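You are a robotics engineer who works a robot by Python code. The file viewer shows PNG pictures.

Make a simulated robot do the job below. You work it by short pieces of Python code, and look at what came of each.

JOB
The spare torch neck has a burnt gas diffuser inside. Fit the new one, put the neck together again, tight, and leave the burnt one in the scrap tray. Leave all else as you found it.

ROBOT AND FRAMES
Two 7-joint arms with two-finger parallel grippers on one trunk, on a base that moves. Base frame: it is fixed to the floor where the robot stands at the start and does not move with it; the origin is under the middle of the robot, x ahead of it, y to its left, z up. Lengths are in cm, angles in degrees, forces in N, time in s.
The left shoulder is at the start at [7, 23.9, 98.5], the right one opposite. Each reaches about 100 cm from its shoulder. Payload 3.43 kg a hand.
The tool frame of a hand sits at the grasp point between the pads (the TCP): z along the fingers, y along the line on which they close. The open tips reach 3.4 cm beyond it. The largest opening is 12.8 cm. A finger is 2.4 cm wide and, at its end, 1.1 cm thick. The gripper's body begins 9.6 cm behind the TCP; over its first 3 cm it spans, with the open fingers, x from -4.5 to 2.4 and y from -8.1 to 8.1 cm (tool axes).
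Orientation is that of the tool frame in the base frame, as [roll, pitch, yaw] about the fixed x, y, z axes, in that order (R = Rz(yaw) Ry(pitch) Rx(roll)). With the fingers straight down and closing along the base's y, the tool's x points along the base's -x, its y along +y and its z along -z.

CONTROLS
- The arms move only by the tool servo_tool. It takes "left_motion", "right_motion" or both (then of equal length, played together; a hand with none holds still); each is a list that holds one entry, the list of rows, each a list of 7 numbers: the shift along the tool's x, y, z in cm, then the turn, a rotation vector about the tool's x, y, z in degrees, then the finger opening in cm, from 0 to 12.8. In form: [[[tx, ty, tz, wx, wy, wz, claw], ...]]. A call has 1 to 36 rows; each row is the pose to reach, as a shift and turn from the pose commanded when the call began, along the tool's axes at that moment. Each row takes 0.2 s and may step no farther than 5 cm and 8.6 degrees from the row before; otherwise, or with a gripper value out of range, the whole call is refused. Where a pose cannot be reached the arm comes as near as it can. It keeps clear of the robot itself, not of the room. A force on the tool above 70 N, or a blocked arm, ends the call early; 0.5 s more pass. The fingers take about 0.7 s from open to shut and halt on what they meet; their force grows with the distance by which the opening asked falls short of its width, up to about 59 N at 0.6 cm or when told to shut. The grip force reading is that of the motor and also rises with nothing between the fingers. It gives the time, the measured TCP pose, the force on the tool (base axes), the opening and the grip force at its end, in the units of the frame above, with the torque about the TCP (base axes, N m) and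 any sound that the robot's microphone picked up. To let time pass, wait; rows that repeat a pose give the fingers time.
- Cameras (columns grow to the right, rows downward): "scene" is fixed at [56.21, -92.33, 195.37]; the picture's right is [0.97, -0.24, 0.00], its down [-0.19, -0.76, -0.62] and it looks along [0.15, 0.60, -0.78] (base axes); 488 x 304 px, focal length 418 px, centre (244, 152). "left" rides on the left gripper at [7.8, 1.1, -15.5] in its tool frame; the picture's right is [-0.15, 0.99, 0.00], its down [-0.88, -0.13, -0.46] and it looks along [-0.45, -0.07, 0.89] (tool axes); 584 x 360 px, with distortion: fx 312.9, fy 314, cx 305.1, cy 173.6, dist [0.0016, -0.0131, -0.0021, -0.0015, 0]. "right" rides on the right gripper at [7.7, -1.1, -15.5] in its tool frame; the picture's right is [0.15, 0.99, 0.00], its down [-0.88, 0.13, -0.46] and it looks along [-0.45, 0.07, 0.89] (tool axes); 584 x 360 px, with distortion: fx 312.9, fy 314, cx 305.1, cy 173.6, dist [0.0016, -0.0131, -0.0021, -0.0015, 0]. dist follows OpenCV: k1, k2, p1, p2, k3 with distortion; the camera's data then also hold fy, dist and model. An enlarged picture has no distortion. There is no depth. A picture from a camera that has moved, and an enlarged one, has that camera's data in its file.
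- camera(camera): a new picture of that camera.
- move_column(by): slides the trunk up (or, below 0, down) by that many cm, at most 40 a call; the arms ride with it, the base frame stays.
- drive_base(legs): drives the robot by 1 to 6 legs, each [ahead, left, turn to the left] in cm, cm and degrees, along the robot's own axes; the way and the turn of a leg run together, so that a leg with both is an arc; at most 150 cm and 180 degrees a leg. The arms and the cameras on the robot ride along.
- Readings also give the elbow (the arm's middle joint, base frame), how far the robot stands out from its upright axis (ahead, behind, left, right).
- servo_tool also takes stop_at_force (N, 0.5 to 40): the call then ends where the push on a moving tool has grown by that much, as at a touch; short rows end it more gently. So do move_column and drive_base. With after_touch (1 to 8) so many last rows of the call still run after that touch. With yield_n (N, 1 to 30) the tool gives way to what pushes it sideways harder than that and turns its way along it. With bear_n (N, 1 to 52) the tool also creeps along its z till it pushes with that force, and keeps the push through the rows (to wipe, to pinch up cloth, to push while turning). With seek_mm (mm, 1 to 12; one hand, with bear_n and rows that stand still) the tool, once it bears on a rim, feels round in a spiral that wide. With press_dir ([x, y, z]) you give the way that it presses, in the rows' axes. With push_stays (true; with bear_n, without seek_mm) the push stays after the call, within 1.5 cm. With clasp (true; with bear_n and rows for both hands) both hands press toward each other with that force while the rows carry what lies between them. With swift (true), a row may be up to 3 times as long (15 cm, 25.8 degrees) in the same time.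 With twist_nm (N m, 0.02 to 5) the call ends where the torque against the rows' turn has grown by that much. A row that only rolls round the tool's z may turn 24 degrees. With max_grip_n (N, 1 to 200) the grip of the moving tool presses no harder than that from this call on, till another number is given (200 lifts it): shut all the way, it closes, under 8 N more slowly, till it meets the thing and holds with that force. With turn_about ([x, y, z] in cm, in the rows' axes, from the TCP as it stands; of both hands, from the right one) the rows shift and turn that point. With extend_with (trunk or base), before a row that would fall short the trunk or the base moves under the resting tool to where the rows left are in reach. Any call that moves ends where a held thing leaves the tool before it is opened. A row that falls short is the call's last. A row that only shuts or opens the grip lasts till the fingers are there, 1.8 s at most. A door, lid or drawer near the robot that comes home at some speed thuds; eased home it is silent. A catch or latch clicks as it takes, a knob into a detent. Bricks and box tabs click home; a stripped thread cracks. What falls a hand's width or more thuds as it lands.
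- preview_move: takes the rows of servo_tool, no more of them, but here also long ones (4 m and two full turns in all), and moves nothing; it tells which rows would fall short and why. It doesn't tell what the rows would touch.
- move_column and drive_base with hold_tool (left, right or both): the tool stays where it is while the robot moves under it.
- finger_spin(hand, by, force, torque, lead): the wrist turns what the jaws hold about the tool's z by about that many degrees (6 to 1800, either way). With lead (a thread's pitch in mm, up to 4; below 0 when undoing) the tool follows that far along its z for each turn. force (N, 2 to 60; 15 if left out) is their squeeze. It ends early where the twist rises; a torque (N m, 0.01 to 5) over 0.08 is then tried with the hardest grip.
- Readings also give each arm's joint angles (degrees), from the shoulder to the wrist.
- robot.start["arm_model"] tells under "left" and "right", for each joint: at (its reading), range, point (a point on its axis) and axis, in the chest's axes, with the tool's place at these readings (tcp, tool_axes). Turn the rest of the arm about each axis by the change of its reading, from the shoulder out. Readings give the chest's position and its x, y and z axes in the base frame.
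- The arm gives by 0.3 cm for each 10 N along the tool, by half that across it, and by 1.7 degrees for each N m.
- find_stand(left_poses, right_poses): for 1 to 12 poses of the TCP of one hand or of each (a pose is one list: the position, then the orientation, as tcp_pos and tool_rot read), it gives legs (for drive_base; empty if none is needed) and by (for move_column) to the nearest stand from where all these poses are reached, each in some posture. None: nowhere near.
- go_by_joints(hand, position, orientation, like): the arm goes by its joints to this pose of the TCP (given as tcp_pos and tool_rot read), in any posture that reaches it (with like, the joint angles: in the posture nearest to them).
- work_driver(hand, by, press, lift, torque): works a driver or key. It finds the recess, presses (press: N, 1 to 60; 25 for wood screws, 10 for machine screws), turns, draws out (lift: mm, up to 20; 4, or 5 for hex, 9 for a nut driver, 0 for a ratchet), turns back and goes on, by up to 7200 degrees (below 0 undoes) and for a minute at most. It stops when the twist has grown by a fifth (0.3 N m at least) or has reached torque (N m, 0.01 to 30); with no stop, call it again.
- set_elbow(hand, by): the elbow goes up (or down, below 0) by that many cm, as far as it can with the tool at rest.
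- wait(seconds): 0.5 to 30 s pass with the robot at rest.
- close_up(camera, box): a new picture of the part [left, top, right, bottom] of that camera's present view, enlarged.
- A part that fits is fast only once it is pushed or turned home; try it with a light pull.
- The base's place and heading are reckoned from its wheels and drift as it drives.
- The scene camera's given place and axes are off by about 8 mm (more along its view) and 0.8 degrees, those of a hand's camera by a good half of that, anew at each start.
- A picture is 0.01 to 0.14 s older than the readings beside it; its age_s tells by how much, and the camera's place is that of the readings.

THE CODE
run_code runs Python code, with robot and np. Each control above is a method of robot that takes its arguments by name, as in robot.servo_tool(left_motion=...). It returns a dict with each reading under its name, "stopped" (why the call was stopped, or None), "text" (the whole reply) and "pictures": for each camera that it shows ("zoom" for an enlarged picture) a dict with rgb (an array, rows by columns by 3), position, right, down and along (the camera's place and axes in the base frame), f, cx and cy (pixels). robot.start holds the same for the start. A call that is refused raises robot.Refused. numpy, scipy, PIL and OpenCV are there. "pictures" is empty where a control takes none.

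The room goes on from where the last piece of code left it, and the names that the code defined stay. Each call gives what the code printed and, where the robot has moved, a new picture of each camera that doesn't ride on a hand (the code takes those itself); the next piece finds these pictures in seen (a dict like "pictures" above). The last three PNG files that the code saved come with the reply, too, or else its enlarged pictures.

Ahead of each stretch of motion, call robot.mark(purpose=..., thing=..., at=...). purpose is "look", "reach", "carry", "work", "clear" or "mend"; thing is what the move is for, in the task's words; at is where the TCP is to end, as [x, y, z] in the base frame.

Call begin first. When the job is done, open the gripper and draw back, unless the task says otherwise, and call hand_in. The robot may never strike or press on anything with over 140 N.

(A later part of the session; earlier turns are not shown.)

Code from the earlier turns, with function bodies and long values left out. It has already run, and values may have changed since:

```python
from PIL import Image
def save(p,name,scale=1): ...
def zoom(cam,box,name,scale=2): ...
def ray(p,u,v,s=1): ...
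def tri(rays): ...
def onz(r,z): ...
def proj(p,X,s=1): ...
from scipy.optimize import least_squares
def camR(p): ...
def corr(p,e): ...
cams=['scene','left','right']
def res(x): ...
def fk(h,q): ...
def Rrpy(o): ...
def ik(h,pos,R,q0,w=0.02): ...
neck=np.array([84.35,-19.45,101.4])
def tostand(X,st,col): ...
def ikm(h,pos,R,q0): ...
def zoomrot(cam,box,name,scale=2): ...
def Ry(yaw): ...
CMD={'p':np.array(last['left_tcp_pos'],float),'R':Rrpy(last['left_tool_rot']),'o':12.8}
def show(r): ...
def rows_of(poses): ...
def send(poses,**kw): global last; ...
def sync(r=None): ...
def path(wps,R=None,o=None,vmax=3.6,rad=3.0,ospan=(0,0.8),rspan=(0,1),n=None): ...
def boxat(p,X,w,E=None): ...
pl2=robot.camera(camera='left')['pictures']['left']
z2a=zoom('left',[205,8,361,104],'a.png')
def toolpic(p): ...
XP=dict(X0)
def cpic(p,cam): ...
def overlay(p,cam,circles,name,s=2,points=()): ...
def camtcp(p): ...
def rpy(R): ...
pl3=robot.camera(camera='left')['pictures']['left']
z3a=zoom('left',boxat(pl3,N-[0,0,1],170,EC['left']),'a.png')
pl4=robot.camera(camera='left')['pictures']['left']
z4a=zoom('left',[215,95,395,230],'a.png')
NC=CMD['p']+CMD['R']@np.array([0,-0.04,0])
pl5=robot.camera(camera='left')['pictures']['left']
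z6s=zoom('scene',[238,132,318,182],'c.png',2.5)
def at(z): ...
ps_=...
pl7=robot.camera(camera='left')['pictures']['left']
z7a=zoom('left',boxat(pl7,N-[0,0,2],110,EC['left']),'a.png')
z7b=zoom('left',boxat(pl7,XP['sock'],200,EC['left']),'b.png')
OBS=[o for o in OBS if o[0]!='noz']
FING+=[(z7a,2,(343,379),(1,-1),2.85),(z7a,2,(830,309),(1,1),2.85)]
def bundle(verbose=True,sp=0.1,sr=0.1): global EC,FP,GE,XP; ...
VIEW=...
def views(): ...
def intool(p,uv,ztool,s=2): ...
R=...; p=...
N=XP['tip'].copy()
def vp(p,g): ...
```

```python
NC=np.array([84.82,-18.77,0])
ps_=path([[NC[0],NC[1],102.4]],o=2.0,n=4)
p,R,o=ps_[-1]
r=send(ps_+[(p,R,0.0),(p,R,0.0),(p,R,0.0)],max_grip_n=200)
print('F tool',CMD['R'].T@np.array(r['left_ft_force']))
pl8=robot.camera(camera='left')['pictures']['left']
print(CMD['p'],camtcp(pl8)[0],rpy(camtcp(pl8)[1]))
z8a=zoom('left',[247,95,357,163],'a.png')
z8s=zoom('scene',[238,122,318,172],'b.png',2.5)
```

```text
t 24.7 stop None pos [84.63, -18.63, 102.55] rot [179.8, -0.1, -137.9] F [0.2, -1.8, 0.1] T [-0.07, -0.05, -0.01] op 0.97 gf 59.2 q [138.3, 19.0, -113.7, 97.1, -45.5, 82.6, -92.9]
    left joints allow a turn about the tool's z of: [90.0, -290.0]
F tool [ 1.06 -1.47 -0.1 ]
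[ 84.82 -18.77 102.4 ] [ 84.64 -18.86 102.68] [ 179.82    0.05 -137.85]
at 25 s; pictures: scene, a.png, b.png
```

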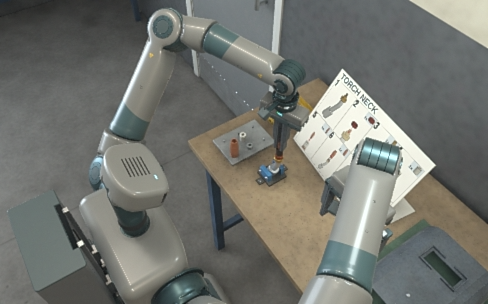

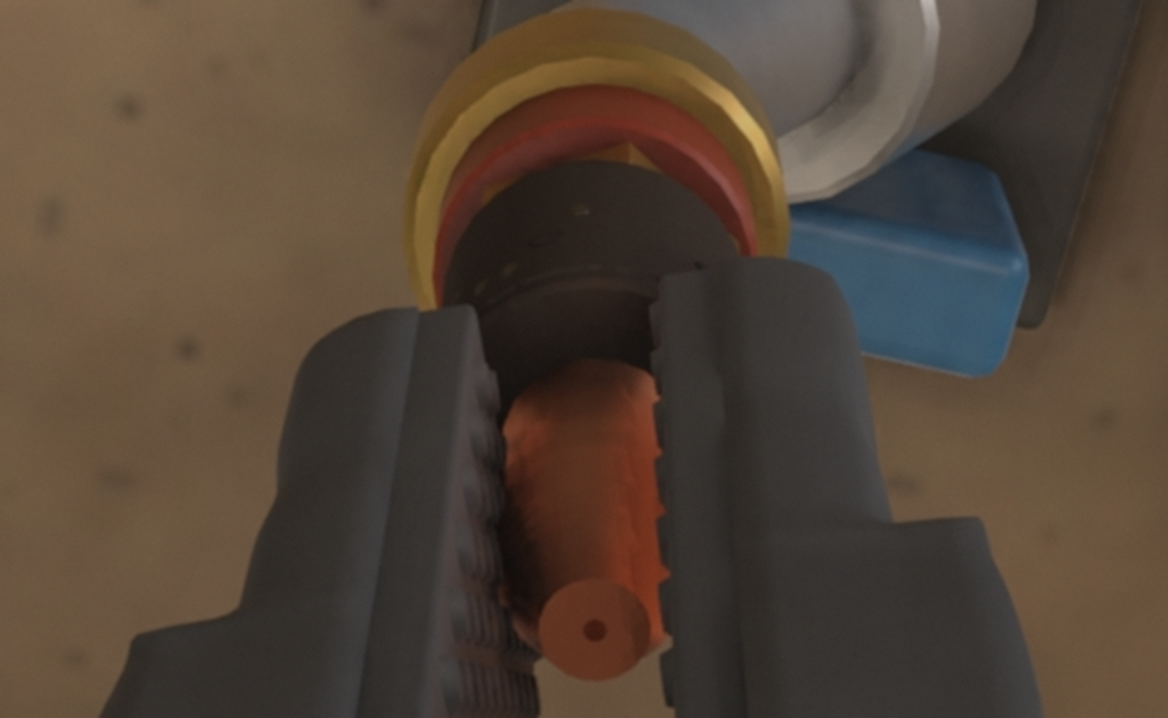

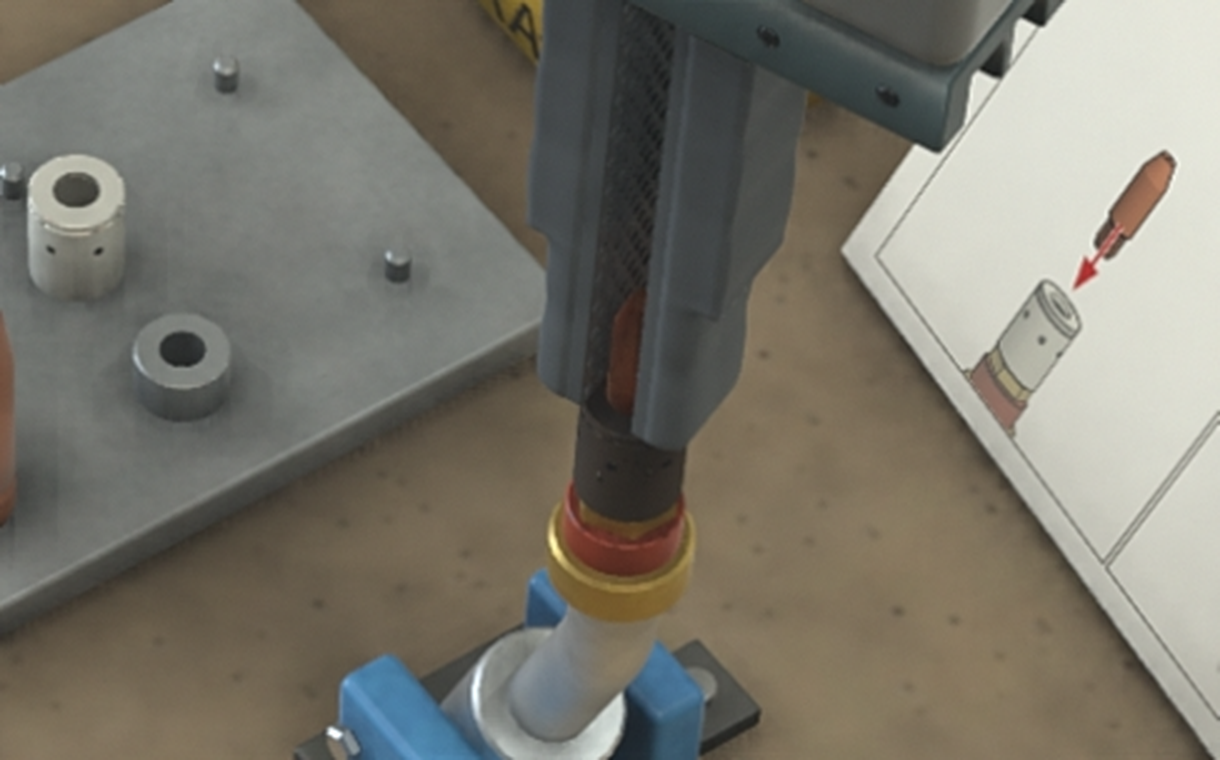

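```python
print(intool(z8a,(595,629),1.05))
robot.mark(purpose='work',thing='contact tip',at=[NC[0],NC[1],102.4])
p=CMD['p'].copy()
r=send([(p,Ry(222+a),0.0) for a in (2,4,6,6,6)])
z=zoom('left',[247,95,357,163],'a.png')
```

```text
[-0.05  0.01  1.05]
t 25.8 stop None pos [84.63, -18.63, 102.55] rot [179.8, -0.1, -132.2] F [0.7, -4.7, 0.1] T [-0.04, -0.07, -0.02] op 0.97 gf 58.8 q [139.0, 18.8, -114.7, 97.2, -44.9, 81.9, -87.7]
    left joints allow a turn about the tool's z of: [100.0, -280.0]
at 26 s; pictures: scene, a.png
```

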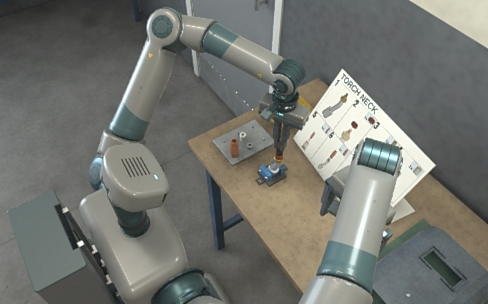

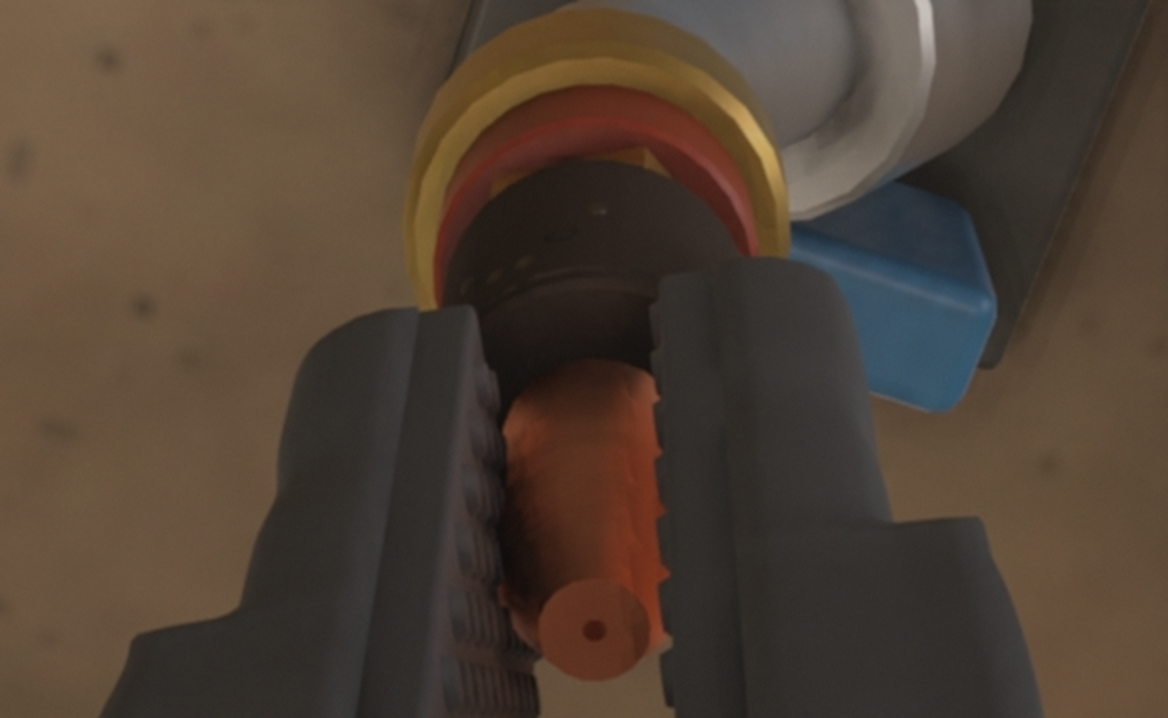

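```python
r=robot.finger_spin(hand='left',by=-1800,force=20,lead=-1.25); last=r; show(r)
print(r.keys())
pl9=robot.camera(camera='left')['pictures']['left']
print(camtcp(pl9)[0],rpy(camtcp(pl9)[1]))
z9a=zoom('left',[247,95,357,163],'a.png')
z9s=zoom('scene',[238,122,318,172],'b.png',2.5)
```

```text
t 96.7 stop None pos [84.64, -18.79, 103.14] rot [-179.6, 0.2, 128.0] F [-1.0, -0.3, -0.9] T [0.01, 0.01, -0.04] op 1.86 gf 0.1 q [138.3, 19.2, -113.1, 96.4, -45.3, 83.2, 172.7]
    fingers rolled: -1160.0
    strokes: 7
dict_keys(['stopped', 'text', 'clock', 'left_tcp_pos', 'left_tool_rot', 'left_ft_force', 'left_mean force', 'left_wrist_torque', 'left_opening', 'left_finger_force', 'left_joint angles', 'left_elbow', 'right_tcp_pos', 'right_tool_rot', 'right_ft_force', 'right_mean force', 'right_wrist_torque', 'right_opening', 'right_finger_force', 'right_joint angles', 'right_elbow', 'trunk travel left (down, up)', 'robot x, y, heading', 'stands out', 'chest position', 'chest axes', 'fingers rolled', 'strokes', 'pictures'])
[ 84.61 -18.71 103.25] [-179.68    0.3   128.06]
at 97 s; pictures: scene, a.png, b.png
```

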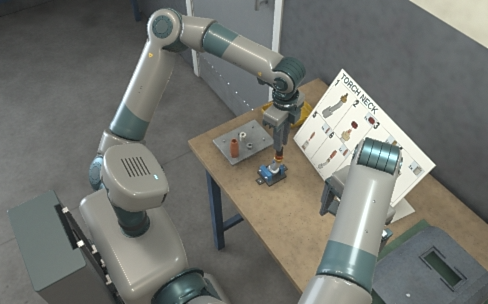

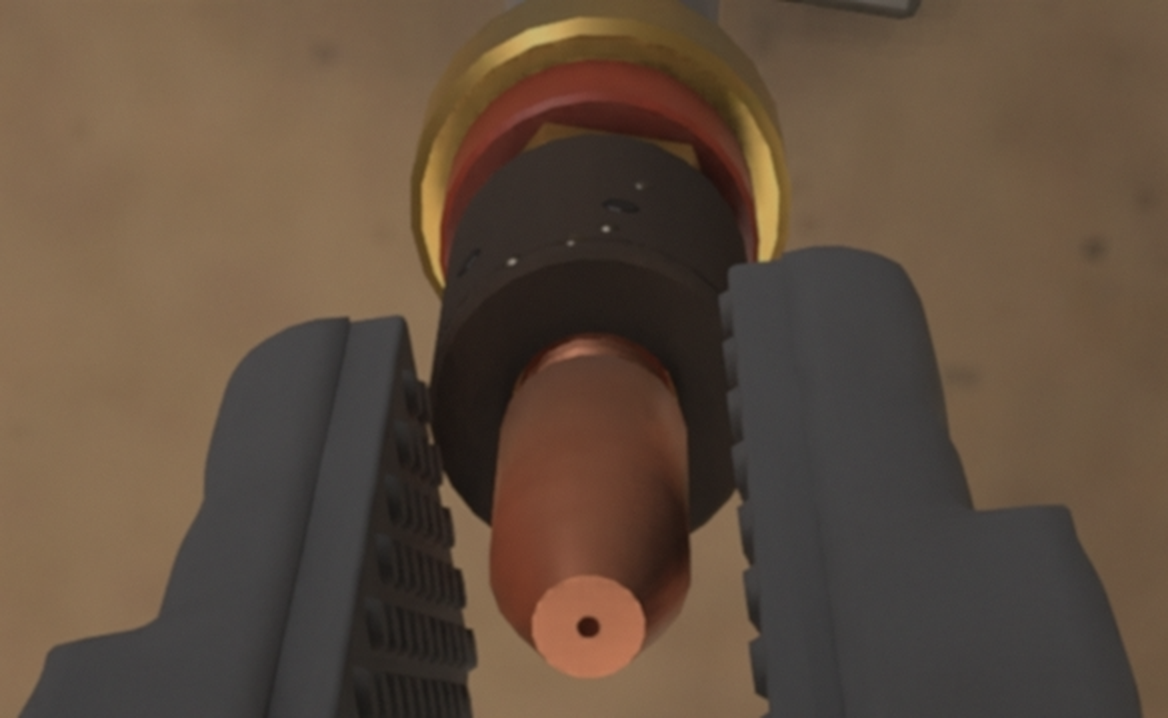

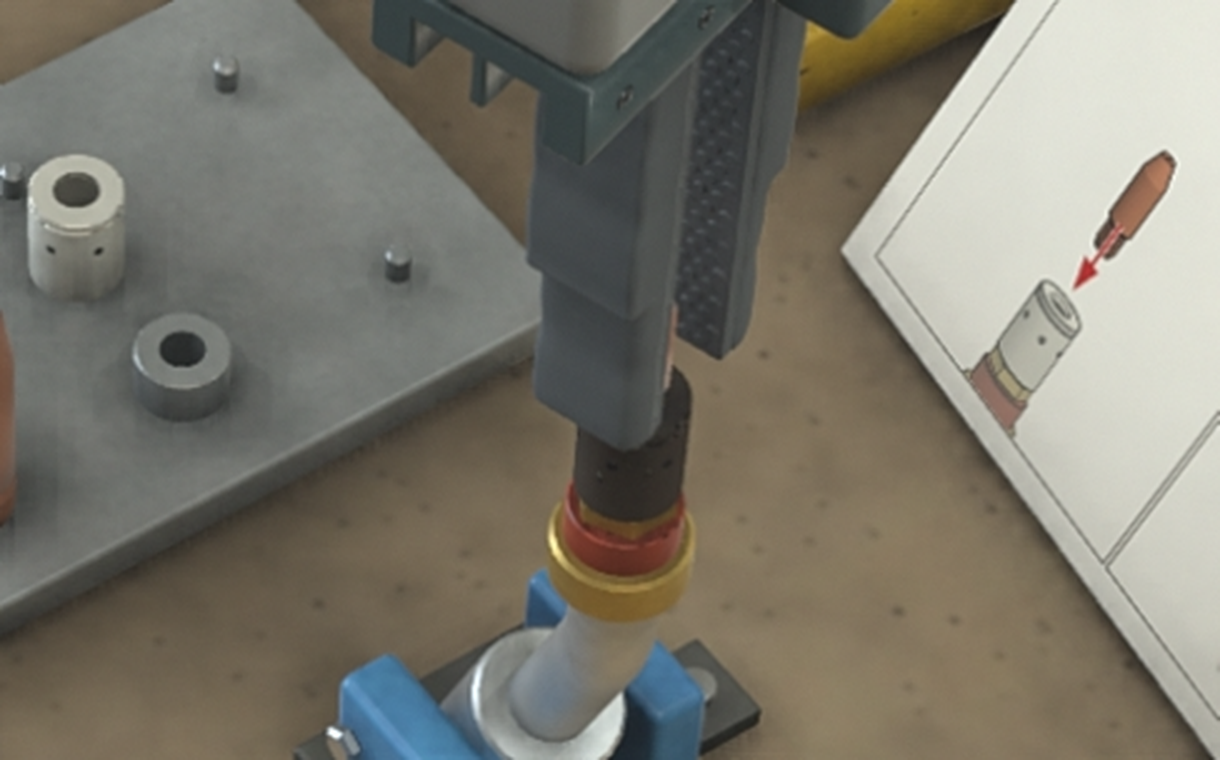

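```python
print(r['text'])
for zt_ in (0.8,1.05,1.3): print(intool(z9a,(588,626),zt_))
t,Rr=camtcp(pl9)
q=cpic(z9a,'left')
for h in (0.3,0.5,0.7): print(h,proj(q,N+[0,0,h],2))
overlay(z9a,'left',[(at(N[2]+0.6),0.31),(at(N[2]+0.6-2.8),0.6),(at(N[2]-2.8),1.1),(at(N[2]-5.5),1.1),(at(N[2]-7.3),1.5)],'a.png',2)
```

```text
clock: 96.7
left_tcp_pos: [84.64, -18.79, 103.14]
left_tool_rot: [-179.6, 0.2, 128.0]
left_ft_force: [-1.0, -0.3, -0.9]
left_mean force: [-0.34, 0.23, -0.09]
left_wrist_torque: [0.01, 0.01, -0.04]
left_opening: 1.86
left_finger_force: 0.1
left_joint angles: [138.3, 19.2, -113.1, 96.4, -45.3, 83.2, 172.7]
left_elbow: [58.81, 3.35, 128.57]
right_tcp_pos: [87.93, -55.71, 115.12]
right_tool_rot: [179.8, -0.2, -159.7]
right_ft_force: [0.6, -0.3, -0.5]
right_mean force: [-0.04, 0.02, 0.01]
right_wrist_torque: [-0.01, 0.0, -0.02]
right_opening: 12.8
right_finger_force: 0.0
right_joint angles: [-6.4, 143.9, 34.5, 101.4, 146.8, -94.3, 34.5]
right_elbow: [67.12, -81.76, 133.32]
trunk travel left (down, up): [-46.4, 47.6]
robot x, y, heading: [37.75, -42.11, 20.2]
stands out: [59.2, 29.9, 42.8, 56.6]
chest position: [37.93, -41.82, 98.39]
chest axes: [[0.9384, 0.3455, -0.0031], [-0.3455, 0.9384, 0.0008], [0.0032, 0.0003, 1.0]]
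fingers rolled: -1160.0
strokes: 7
[ 0.09 -0.    0.8 ]
[-0.03 -0.02  1.05]
[-0.14 -0.04  1.3 ]
0.3 [590.79 598.65]
0.5 [590.29 613.07]
0.7 [589.79 627.77]
at 97 s; pictures: a.png
```

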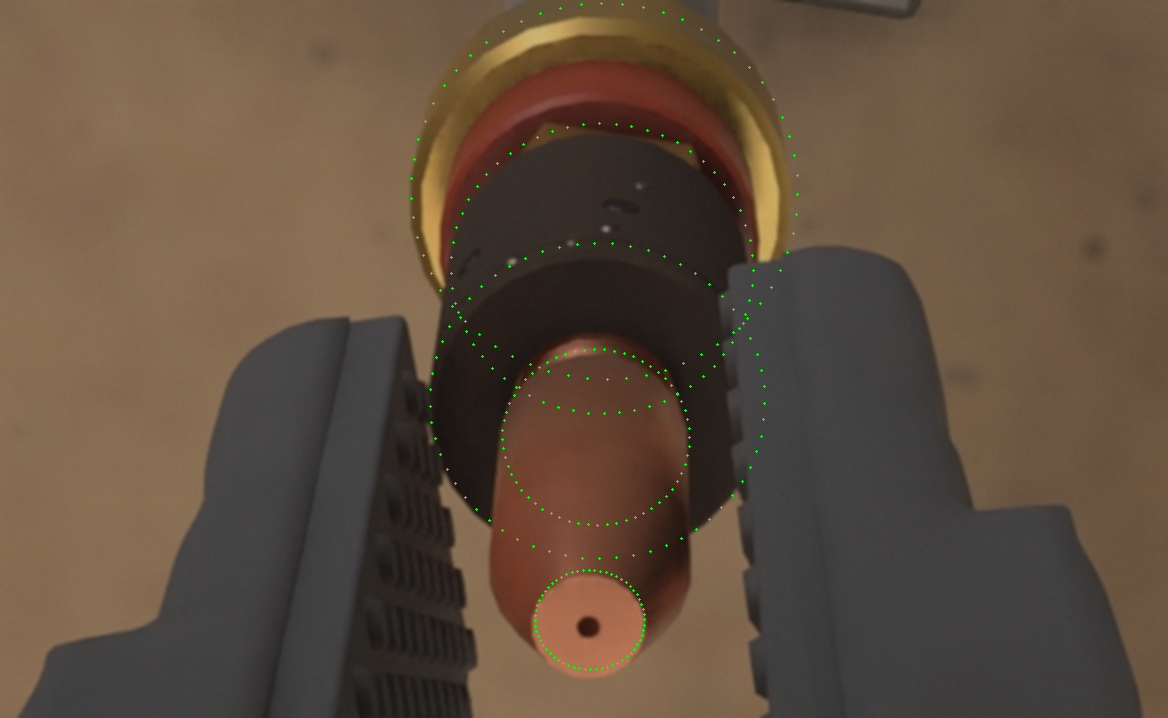

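```python
r=robot.finger_spin(hand='left',by=-1080,force=20,lead=-1.5); last=r; show(r); print(r.get('left_mean force'))
pl10=robot.camera(camera='left')['pictures']['left']
print(camtcp(pl10)[0],rpy(camtcp(pl10)[1]))
z10a=zoom('left',[247,95,357,163],'a.png')
z10s=zoom('scene',[238,122,318,172],'b.png',2.5)
```

```text
t 124.4 stop it has come off its thread and is still held pos [84.65, -18.74, 103.75] rot [-179.8, -0.2, 128.1] F [0.1, -0.3, 0.1] T [0.0, 0.01, 0.01] op 1.04 gf 25.7 q [140.6, 18.0, -115.9, 95.6, -42.9, 82.5, 170.8]
    fingers rolled: -360.0
    strokes: 3
    stopped: it has come off its thread and is still held
None
[ 84.61 -18.79 103.81] [-179.75   -0.18  128.27]
at 124 s; pictures: scene, a.png, b.png
```

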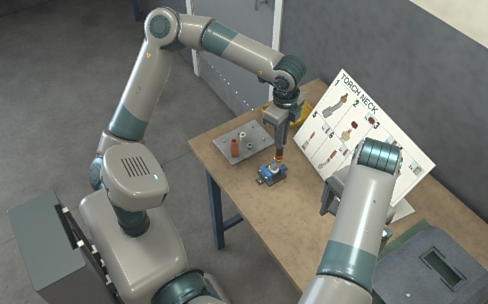

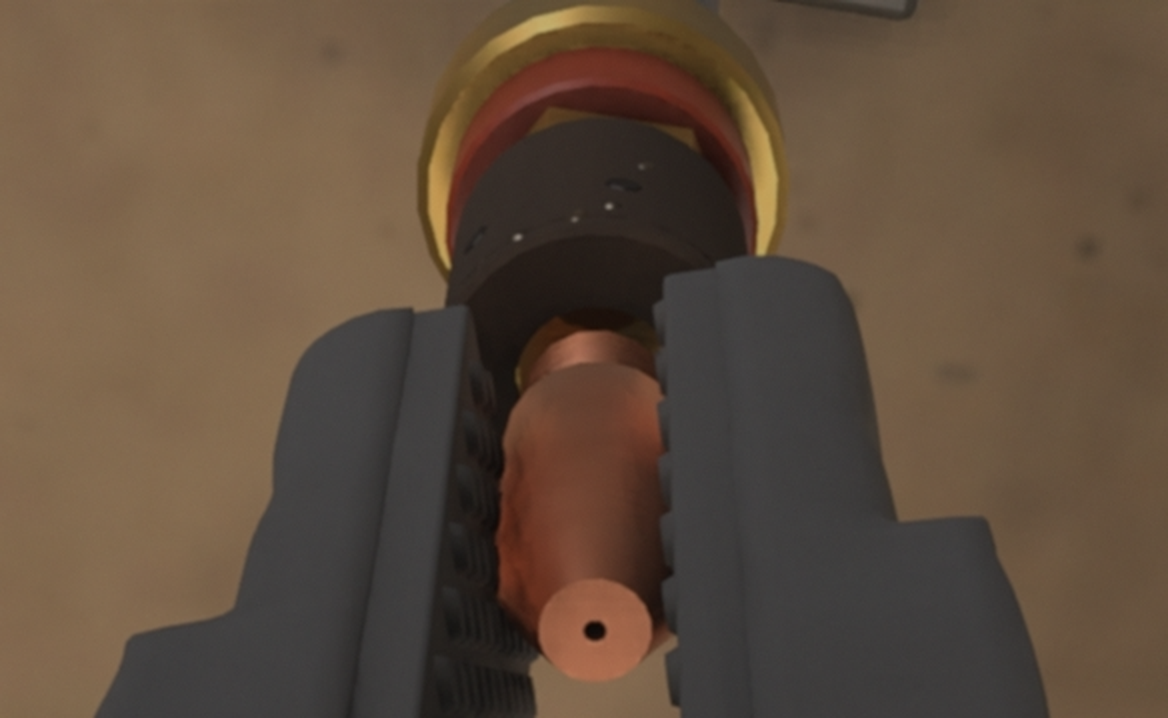

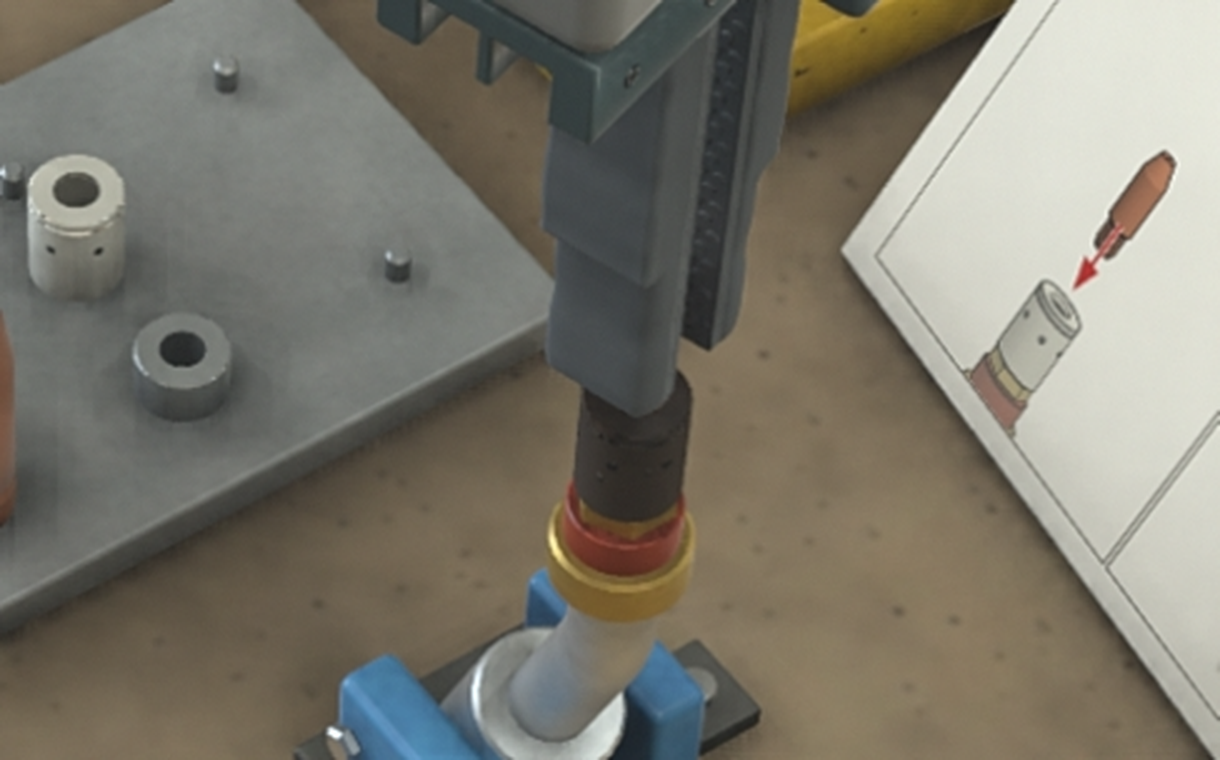

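```python
CMD['p']=np.array([NC[0],NC[1],103.62]);CMD['R']=Ry(128.1);CMD['o']=0.0
SC=np.array([79.38,-4.33,0])
robot.mark(purpose='carry',thing='contact tip',at=[SC[0],SC[1],88.1])
ps_=path([[NC[0],NC[1],107.0],[SC[0]+1.2,SC[1]-3.2,102.5],[SC[0],SC[1],94.5],[SC[0],SC[1],89.8]],R=Ry(90),rad=2.5,vmax=3.2,rspan=(0.08,0.8))
r=send(ps_,max_grip_n=25)
pl11=robot.camera(camera='left')['pictures']['left']
print(CMD['p'],camtcp(pl11)[0],rpy(camtcp(pl11)[1]))
z11a=zoom('left',[247,85,357,153],'a.png')
z11s=zoom('scene',[208,116,288,166],'b.png',2.5)
save(pl11,'c.png',2)
```

```text
t 128.0 stop None pos [79.01, -4.18, 90.2] rot [-179.6, 0.1, 90.2] F [-0.4, -1.2, 0.5] T [-0.01, -0.03, 0.01] op 1.04 gf 25.9 q [129.6, 40.4, -118.1, 114.6, -62.8, 78.6, 133.9]
    left joints allow a turn about the tool's z of: [310.0, -50.0]
[79.38 -4.33 89.8 ] [79.13 -4.31 89.99] [-179.61    0.13   90.3 ]
at 128 s; pictures: scene, a.png, b.png, c.png
```

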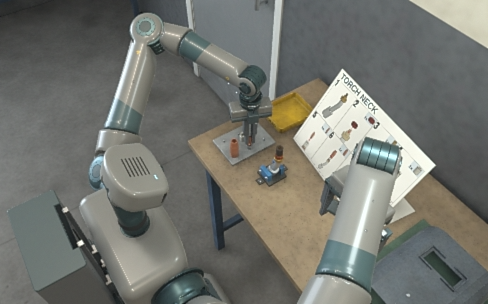

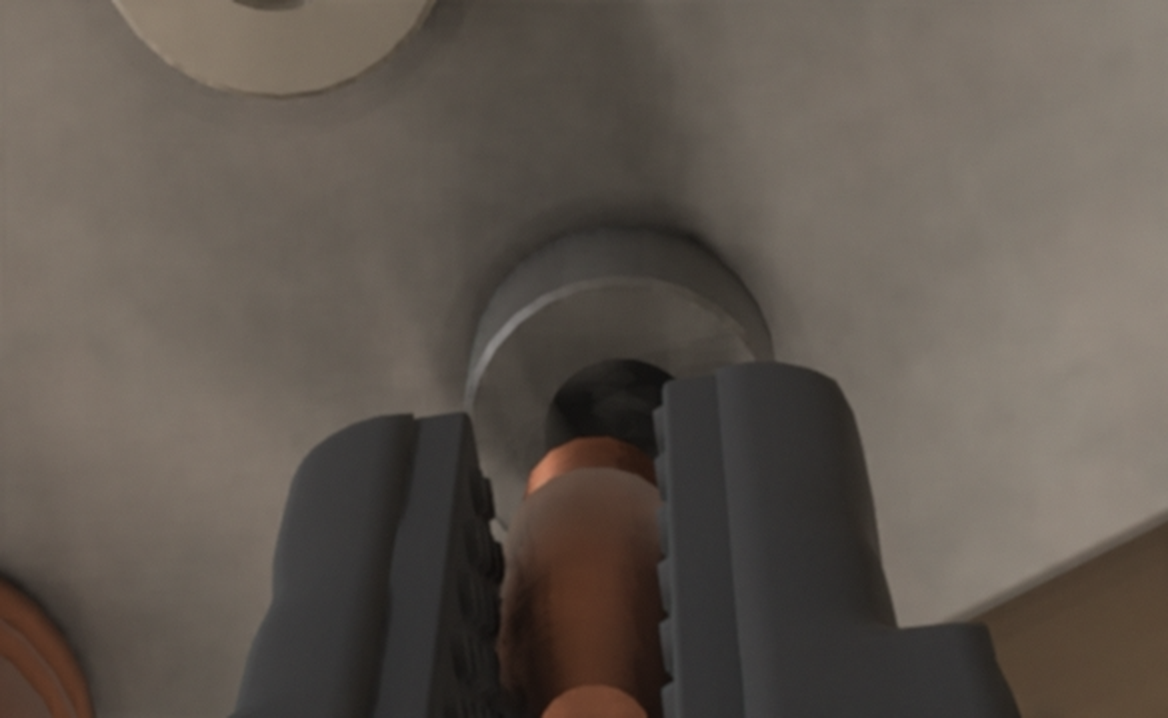

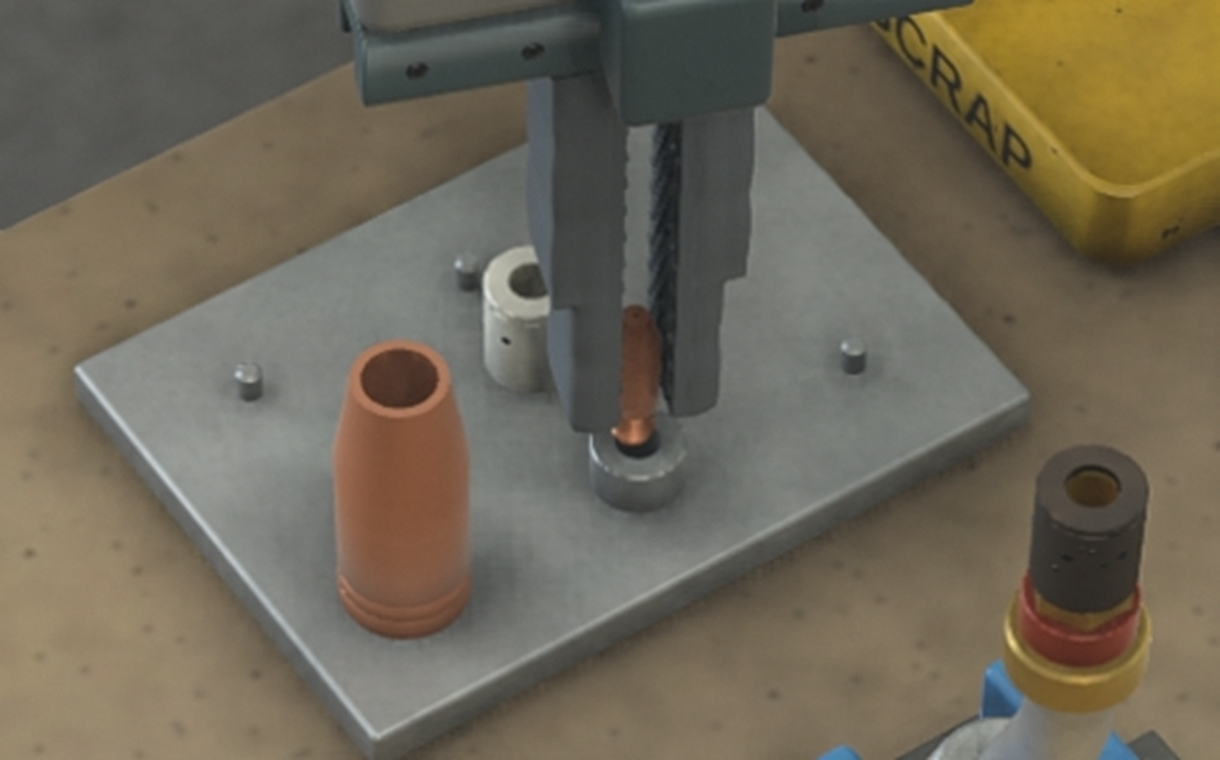

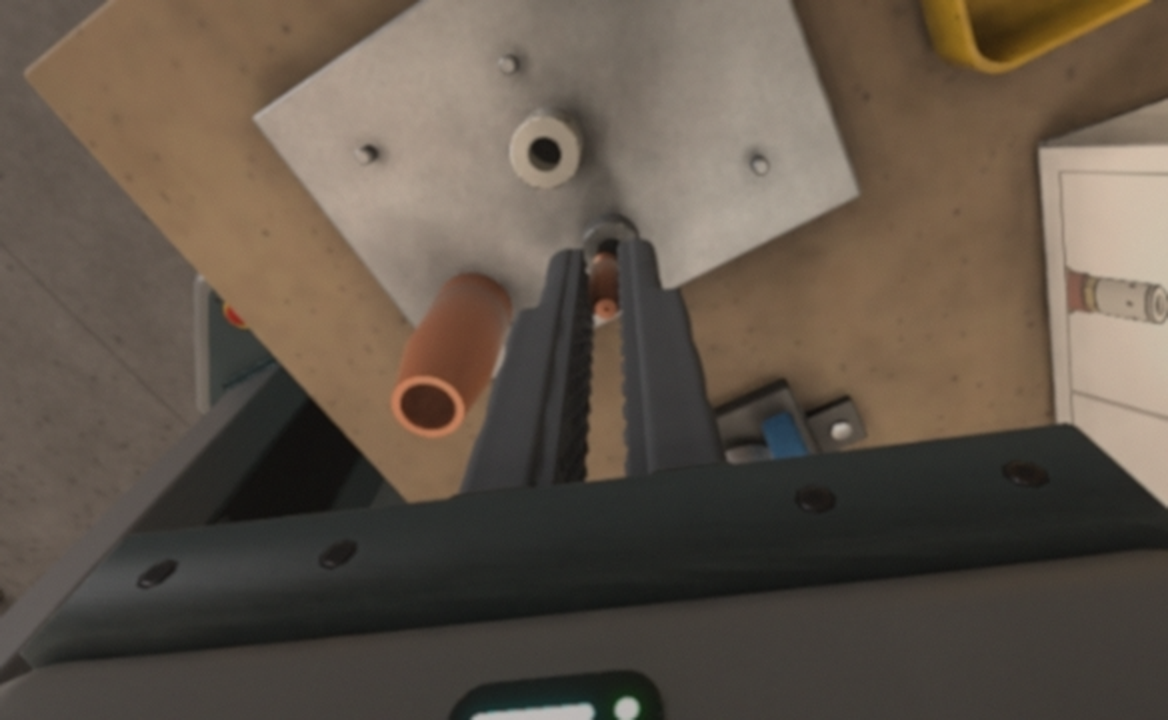

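```python
z11b=zoom('left',[165,10,405,158],'a.png')
z11c=zoom('left',[180,125,320,225],'b.png')
from scipy.ndimage import map_coordinates, gaussian_filter
def fitcirc(q,c,rad,arcs=((0,360),),w=0.12,sign=0,fixr=False,chan=None,it=2):
    img=q['rgb'].astype(float); g=img.mean(2) if chan is None else img@np.array(chan,float)
    g=gaussian_filter(g,0.7);c=np.array(c,float)
    for _ in range(it):
        P_=[]
        for a0,a1 in arcs:
            for a in np.radians(np.arange(a0,a1,4)):
                d=np.array([np.cos(a),np.sin(a),0]);rs=np.linspace(rad-w,rad+w,49)
                uv=np.array([proj(q,c+d*r_) for r_ in rs])
                v=map_coordinates(g,[uv[:,1],uv[:,0]],order=1,mode='nearest');dv=np.gradient(gaussian_filter(v,1.5))
                s=np.abs(dv) if sign==0 else dv*sign
                k=np.argmax(s[2:-2])+2;P_.append((c+d*rs[k])[:2])
        P_=np.array(P_)
        f=(lambda x:np.linalg.norm(P_-x[:2],axis=1)-(rad if fixr else x[2]))
        s=least_squares(f,[c[0],c[1],rad],loss='cauchy',f_scale=0.01)
        c[:2]=s.x[:2]; rad=rad if fixr else s.x[2]; w*=0.7
    return c,rad,float(np.median(np.abs(s.fun)))
qb=cpic(z11b,'left')
c,rd,e=fitcirc(qb,onz(ray(cpic(pl11,'left'),545,151,2),85.7),0.5,sign=1);print('diff hole',c,rd,e,proj(qb,c,2)); uvd=proj(qb,c,2)
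print('diff outer',fitcirc(qb,c,1.07))
qa=cpic(z11a,'left')
c0=onz(ray(qa,620,430,2),84.28)
c,rd,e=fitcirc(qa,c0,0.5,arcs=((55,170),),sign=1);print('sock hole',c,rd,e,proj(qa,c,2))
c,rd,e=fitcirc(qa,c0,1.05,arcs=((30,170),));print('sock outer',c,rd,e,proj(qa,c,2))
for n in ('A','C','E','diff','sock'): print(n,proj(qb,XP[n],2))
```

```text
diff hole [77.73 -0.23 85.7 ] 0.5359037302564734 0.003147722891464977 [520.86 325.6 ]
diff outer (array([77.72, -0.2 , 85.7 ]), np.float64(1.0804108981802851), 0.009772557067594723)
sock hole [79.27 -4.23 84.28] 0.5266520031782927 0.00036915693570527264 [621.33 432.28]
sock outer [79.31 -4.18 84.28] 1.04647097591942 0.010216860387211701 [625.87 424.98]
A [ 79.25 332.2 ]
C [427.2  113.34]
E [1041.59  358.41]
diff [516.97 327.5 ]
sock [679.34 563.14]
at 128 s; pictures: a.png, b.png
```

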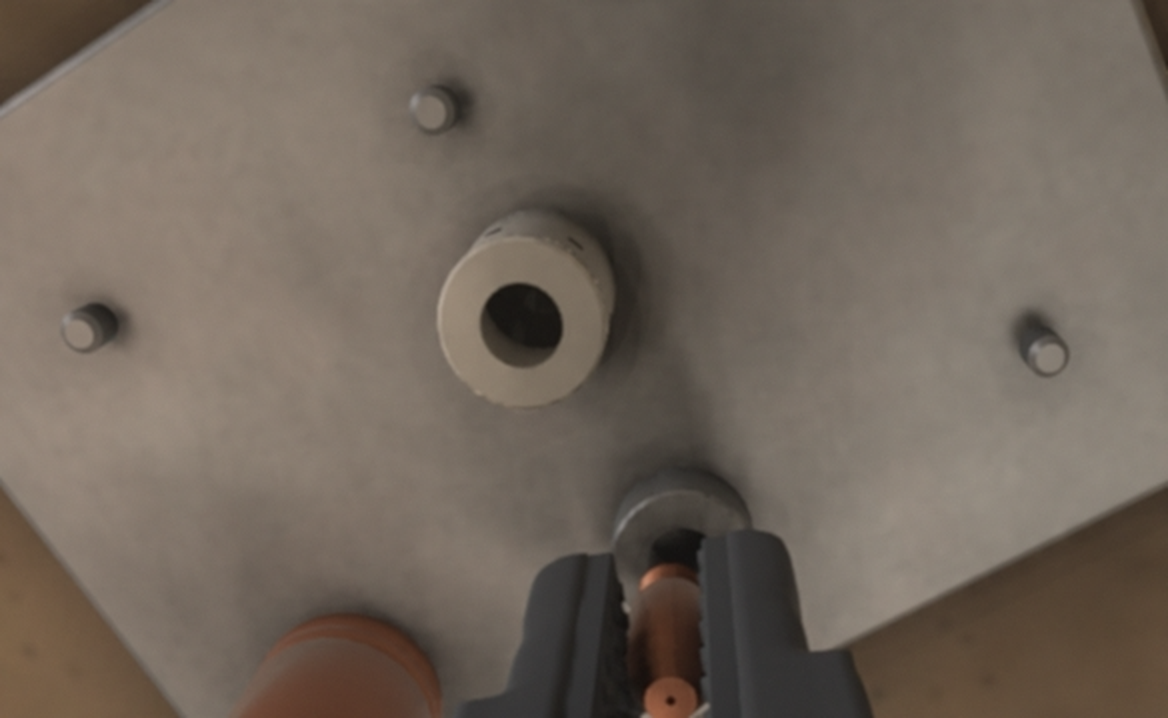

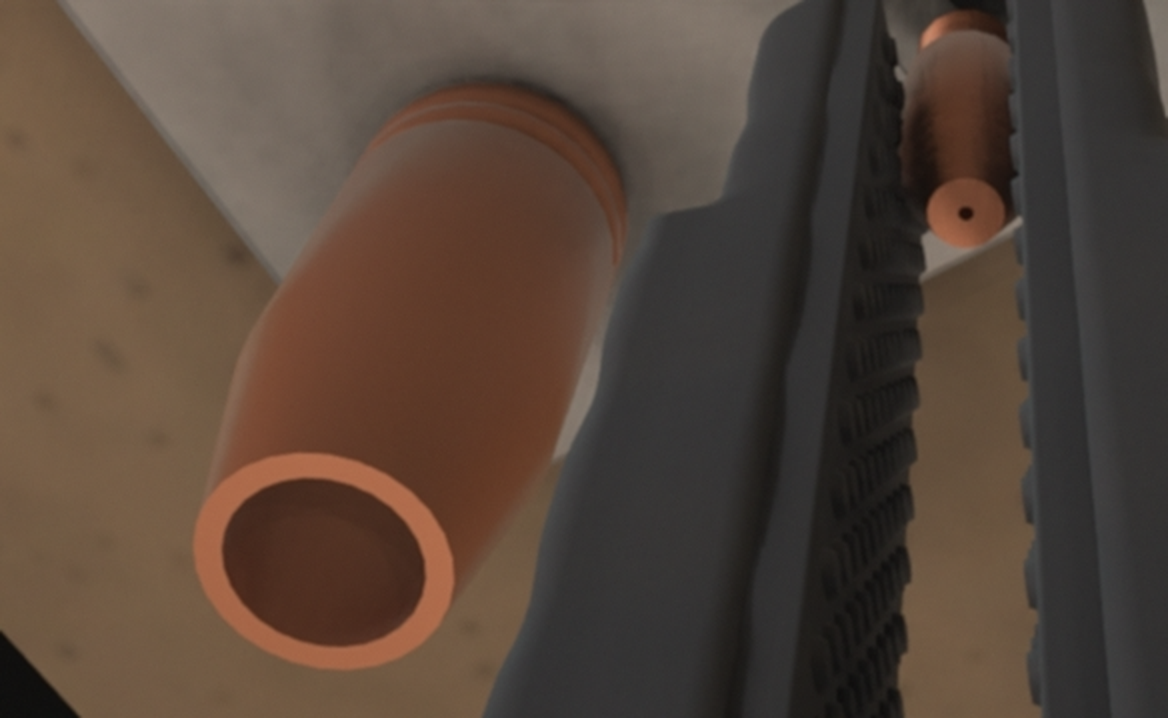

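```python
OBS+=[('A','left',z11b,2,(80,335),'v11'),('C','left',z11b,2,(430,113),'v11'),('E','left',z11b,2,(1048,358),'v11'),('diff','left',z11b,2,(521,325.5),'v11'),('sock','left',z11a,2,(621.3,432.3),'v11'),('bolt2','left',pl11,2,(841,430),'v11'),('k4','left',pl11,2,(859,195),'v11'),('k1','left',pl11,2,(254,119),'v11'),
('nzp','left',z11c,2,(324,561),'v11'),('nzp','left',z7b,2,(874,120),'v7'),('nzp','scene',z11s,2.5,(400,378),'sc'),('sock','scene',z8s,2.5,(182,349),'sc'),('diff','scene',z8s,2.5,(76,189),'sc')]
XP['nzp']=XP['B']+[0,0,6.6]
VIEW['v11']=(pl11,[79.38,-4.33,89.8])
bundle();views()
t,Rr=camtcp(corr(pl11,GE['v11']))
print('sock in tool',Rr.T@(XP['sock']-t),'axis',Rr[:,2])
for zt_ in (0.9,1.0,1.1): print('tip top',intool(z11c,(966,213),zt_))
qt=corr(toolpic(z11a),EC['left'])
for zt_ in (4.5,4.7,4.9): print('thread end',fitcirc(qt,[0,0,zt_],0.45,arcs=((-50,40),),w=0.12))
```

```text
cost 24.813285881237945 drift [-0.29 -0.18 -0.28] fp [1.16 0.08 3.41]
scene [-0.31  0.46  0.14 -0.07 -0.32 -0.66] [0.37 0.37 0.37 0.15 0.15 0.18]
left [ 0.19  0.38 -0.49 -0.79 -0.16  0.22] [0.04 0.06 0.1  0.14 0.11 0.11]
A [71.13  0.24 83.69] [0.07 0.07 0.14]
B [73.58 -6.32 83.67] [0.06 0.06 0.14]
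C [76.75  2.34 83.69] [0.07 0.07 0.14]
D [82.36  4.43 83.67] [0.07 0.08 0.14]
E [84.82 -2.13 83.68] [0.07 0.06 0.14]
diff [77.69 -0.22 85.72] [0.06 0.06 0.13]
nzp [73.38 -6.12 90.27] [0.06 0.06 0.12]
sock [79.22 -4.21 84.3 ] [0.06 0.06 0.13]
tip [ 84.62 -18.74 101.57] [0.06 0.05 0.14]
v2 fit [ 84.36 -14.47 114.2 ] [ 179.8     0.17 -149.85] fit-cmd [-0.14  0.03  0.2 ] fit-read [-0.    0.05  0.05]
v3 fit [ 84.51 -18.94 106.41] [ 179.98    0.26 -137.9 ] fit-cmd [-0.18 -0.15  0.11] fit-read [ 0.05  0.02 -0.  ]
v4 fit [ 84.67 -18.69  98.75] [ 179.83    0.13 -137.81] fit-cmd [-0.15  0.    0.15] fit-read [0.03 0.05 0.03]
v5 fit [73.53 -6.13 89.04] [ 179.79    0.12 -137.83] fit-cmd [-0.15  0.11  0.04] fit-read [-0.09 -0.05  0.  ]
v7 fit [ 84.62 -18.62 105.76] [ 179.87    0.08 -137.84] fit-cmd [-0.2   0.07  0.16] fit-read [ 0.08 -0.1  -0.07]
v11 fit [79.07 -4.3  89.96] [-179.63    0.14   90.23] fit-cmd [-0.31  0.03  0.16] fit-read [-0.06  0.01 -0.02]
sock in tool [0.11 0.19 5.67] axis [-0.01 -0.   -1.  ]
tip top [0.01 0.02 0.9 ]
tip top [-0.03  0.01  1.  ]
tip top [-0.08  0.    1.1 ]
thread end (array([0.03, 0.01, 4.5 ]), np.float64(0.48331902480649497), 0.0028197587978778804)
thread end (array([-0.04, -0.  ,  4.7 ]), np.float64(0.4859775646853744), 0.0030448377767248735)
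thread end (array([-0.11, -0.02,  4.9 ]), np.float64(0.4891875527640942), 0.002752691591475287)
at 128 s; pictures: none, as the robot has not moved
```

```python
SC=CMD['p']+CMD['R']@np.array([0.14,0.19,0]);print(SC)
R=CMD['R']
r=send([(np.array([SC[0],SC[1],z_]),R,0.0) for z_ in (89.5,89.2,89.0,88.8,88.6,88.4,88.2,88.05,87.9,87.75,87.6,87.45)],stop_at_force=4)
pl12=robot.camera(camera='left')['pictures']['left']
print(CMD['p'],camtcp(pl12)[0],rpy(camtcp(pl12)[1]))
z12a=zoom('left',[247,95,357,163],'a.png')
z12s=zoom('scene',[208,116,288,166],'b.png',2.5)
```

```text
[79.57 -4.19 89.8 ]
t 129.6 stop stopped in row 5 (left hand): the force on the tool changed by as much as was asked; the commanded pose now lies on the row's line, as far along as the tool got pos [79.19, -4.24, 89.32] rot [-179.6, 0.1, 90.2] F [-0.1, -0.6, -0.8] T [0.02, 0.0, -0.03] op 1.04 gf 26.5 q [128.9, 40.4, -118.3, 114.6, -63.6, 78.1, 134.0]
    left joints allow a turn about the tool's z of: [310.0, -50.0]
    stopped in row 5 (left hand): the force on the tool changed by as much as was asked; the commanded pose now lies on the row's line, as far along as the tool got
[79.57 -4.19 87.45] [79.26 -4.13 89.33] [-179.54    0.23   90.32]
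at 130 s; pictures: scene, a.png, b.png
```

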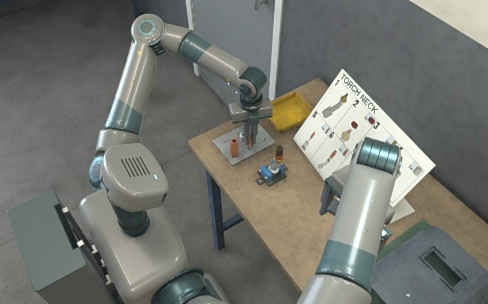

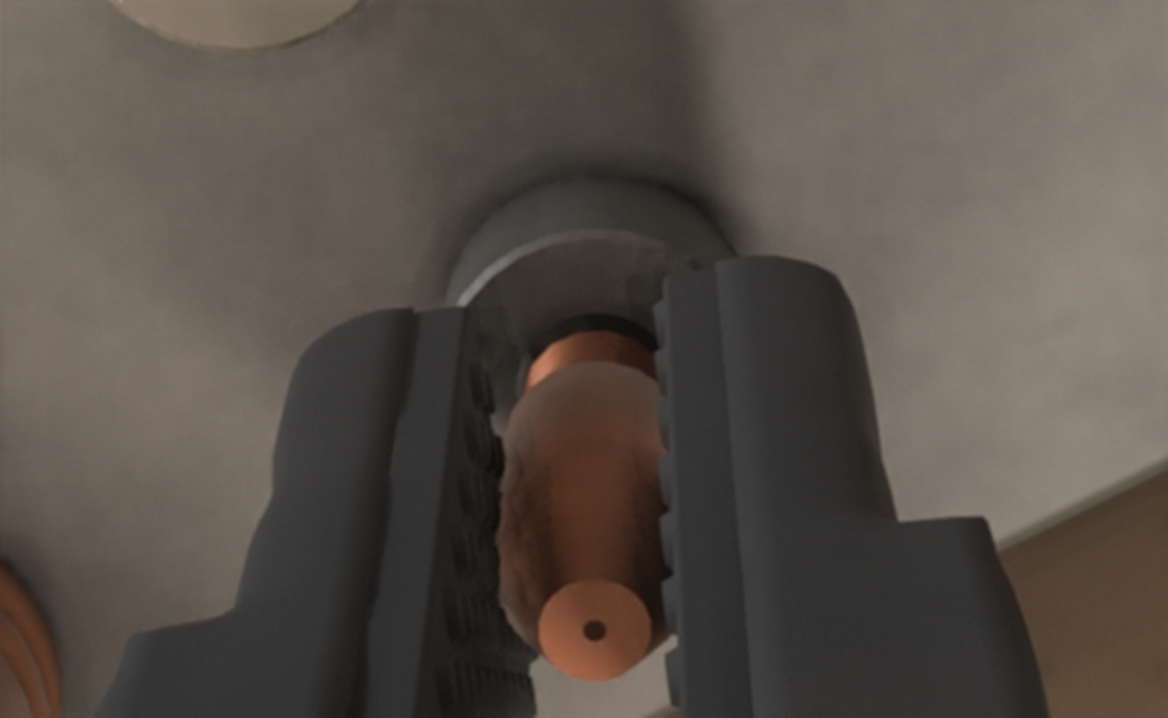

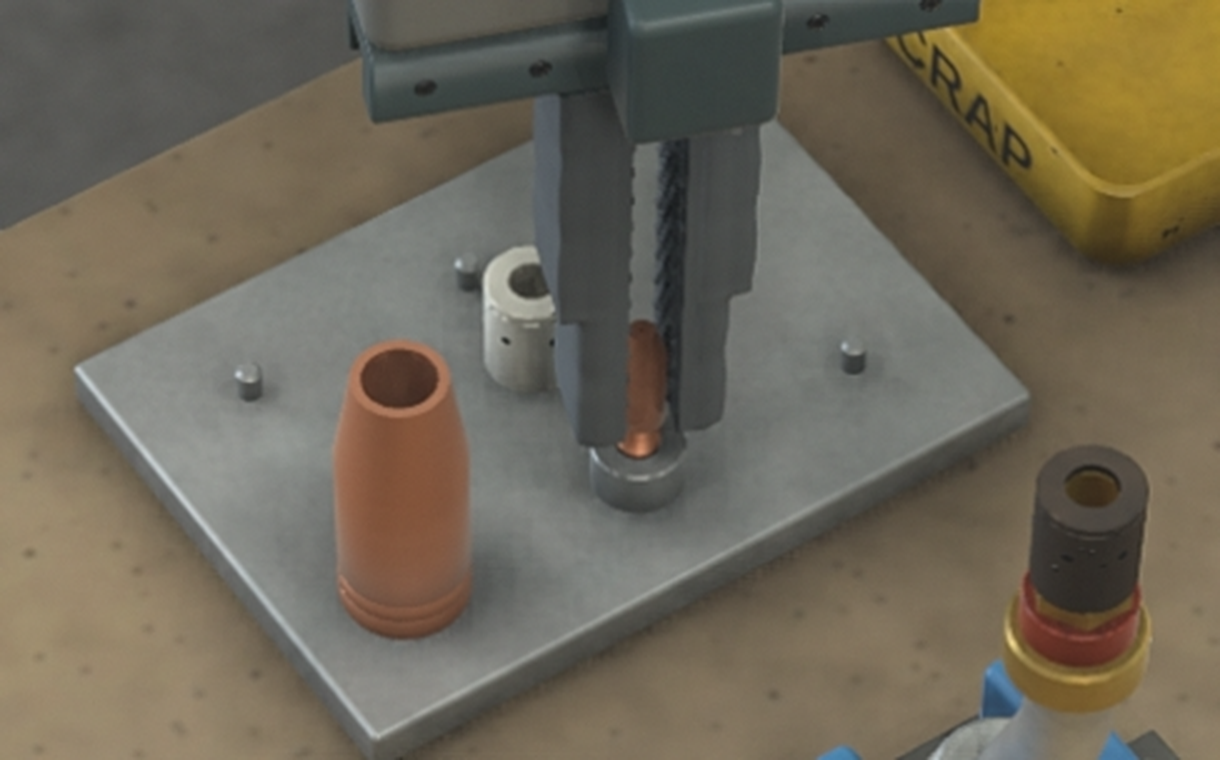

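```python
CMD['p'][2]=89.17
qt=corr(toolpic(z12a),EC['left'])
for zt_ in (4.9,5.02):
    print('hole',fitcirc(qt,[0,0,zt_],0.527,arcs=((-50,35),),w=0.08,sign=1,fixr=True))
    print('thread end',fitcirc(qt,[-0.13,0,zt_],0.49,arcs=((-60,40),),w=0.06,sign=-1,chan=(1,0,0)))
im=Image.fromarray(z12a['rgb']).crop((230,130,370,230)).resize((1120,800),Image.BICUBIC);im=Image.fromarray(np.clip(np.array(im)*1.8,0,255).astype('uint8'));im.save('a.png')
im=Image.fromarray(z11s['rgb']).crop((223,140,293,210)).resize((700,700),Image.BICUBIC)
im2=Image.fromarray(z12s['rgb']).crop((223,140,293,210)).resize((700,700),Image.BICUBIC)
Image.fromarray(np.hstack([np.array(im),np.array(im2)])).save('b.png')
```

```text
hole (array([-0.03, -0.01,  4.9 ]), 0.527, 0.002768464096779888)
thread end (array([-0.12, -0.02,  4.9 ]), np.float64(0.4982385530327506), 0.0024110984159012028)
hole (array([-0.07, -0.02,  5.02]), 0.527, 0.002514887105730723)
thread end (array([-0.16, -0.02,  5.02]), np.float64(0.4954798143052288), 0.003070246388444331)
at 130 s; pictures: a.png, b.png
```

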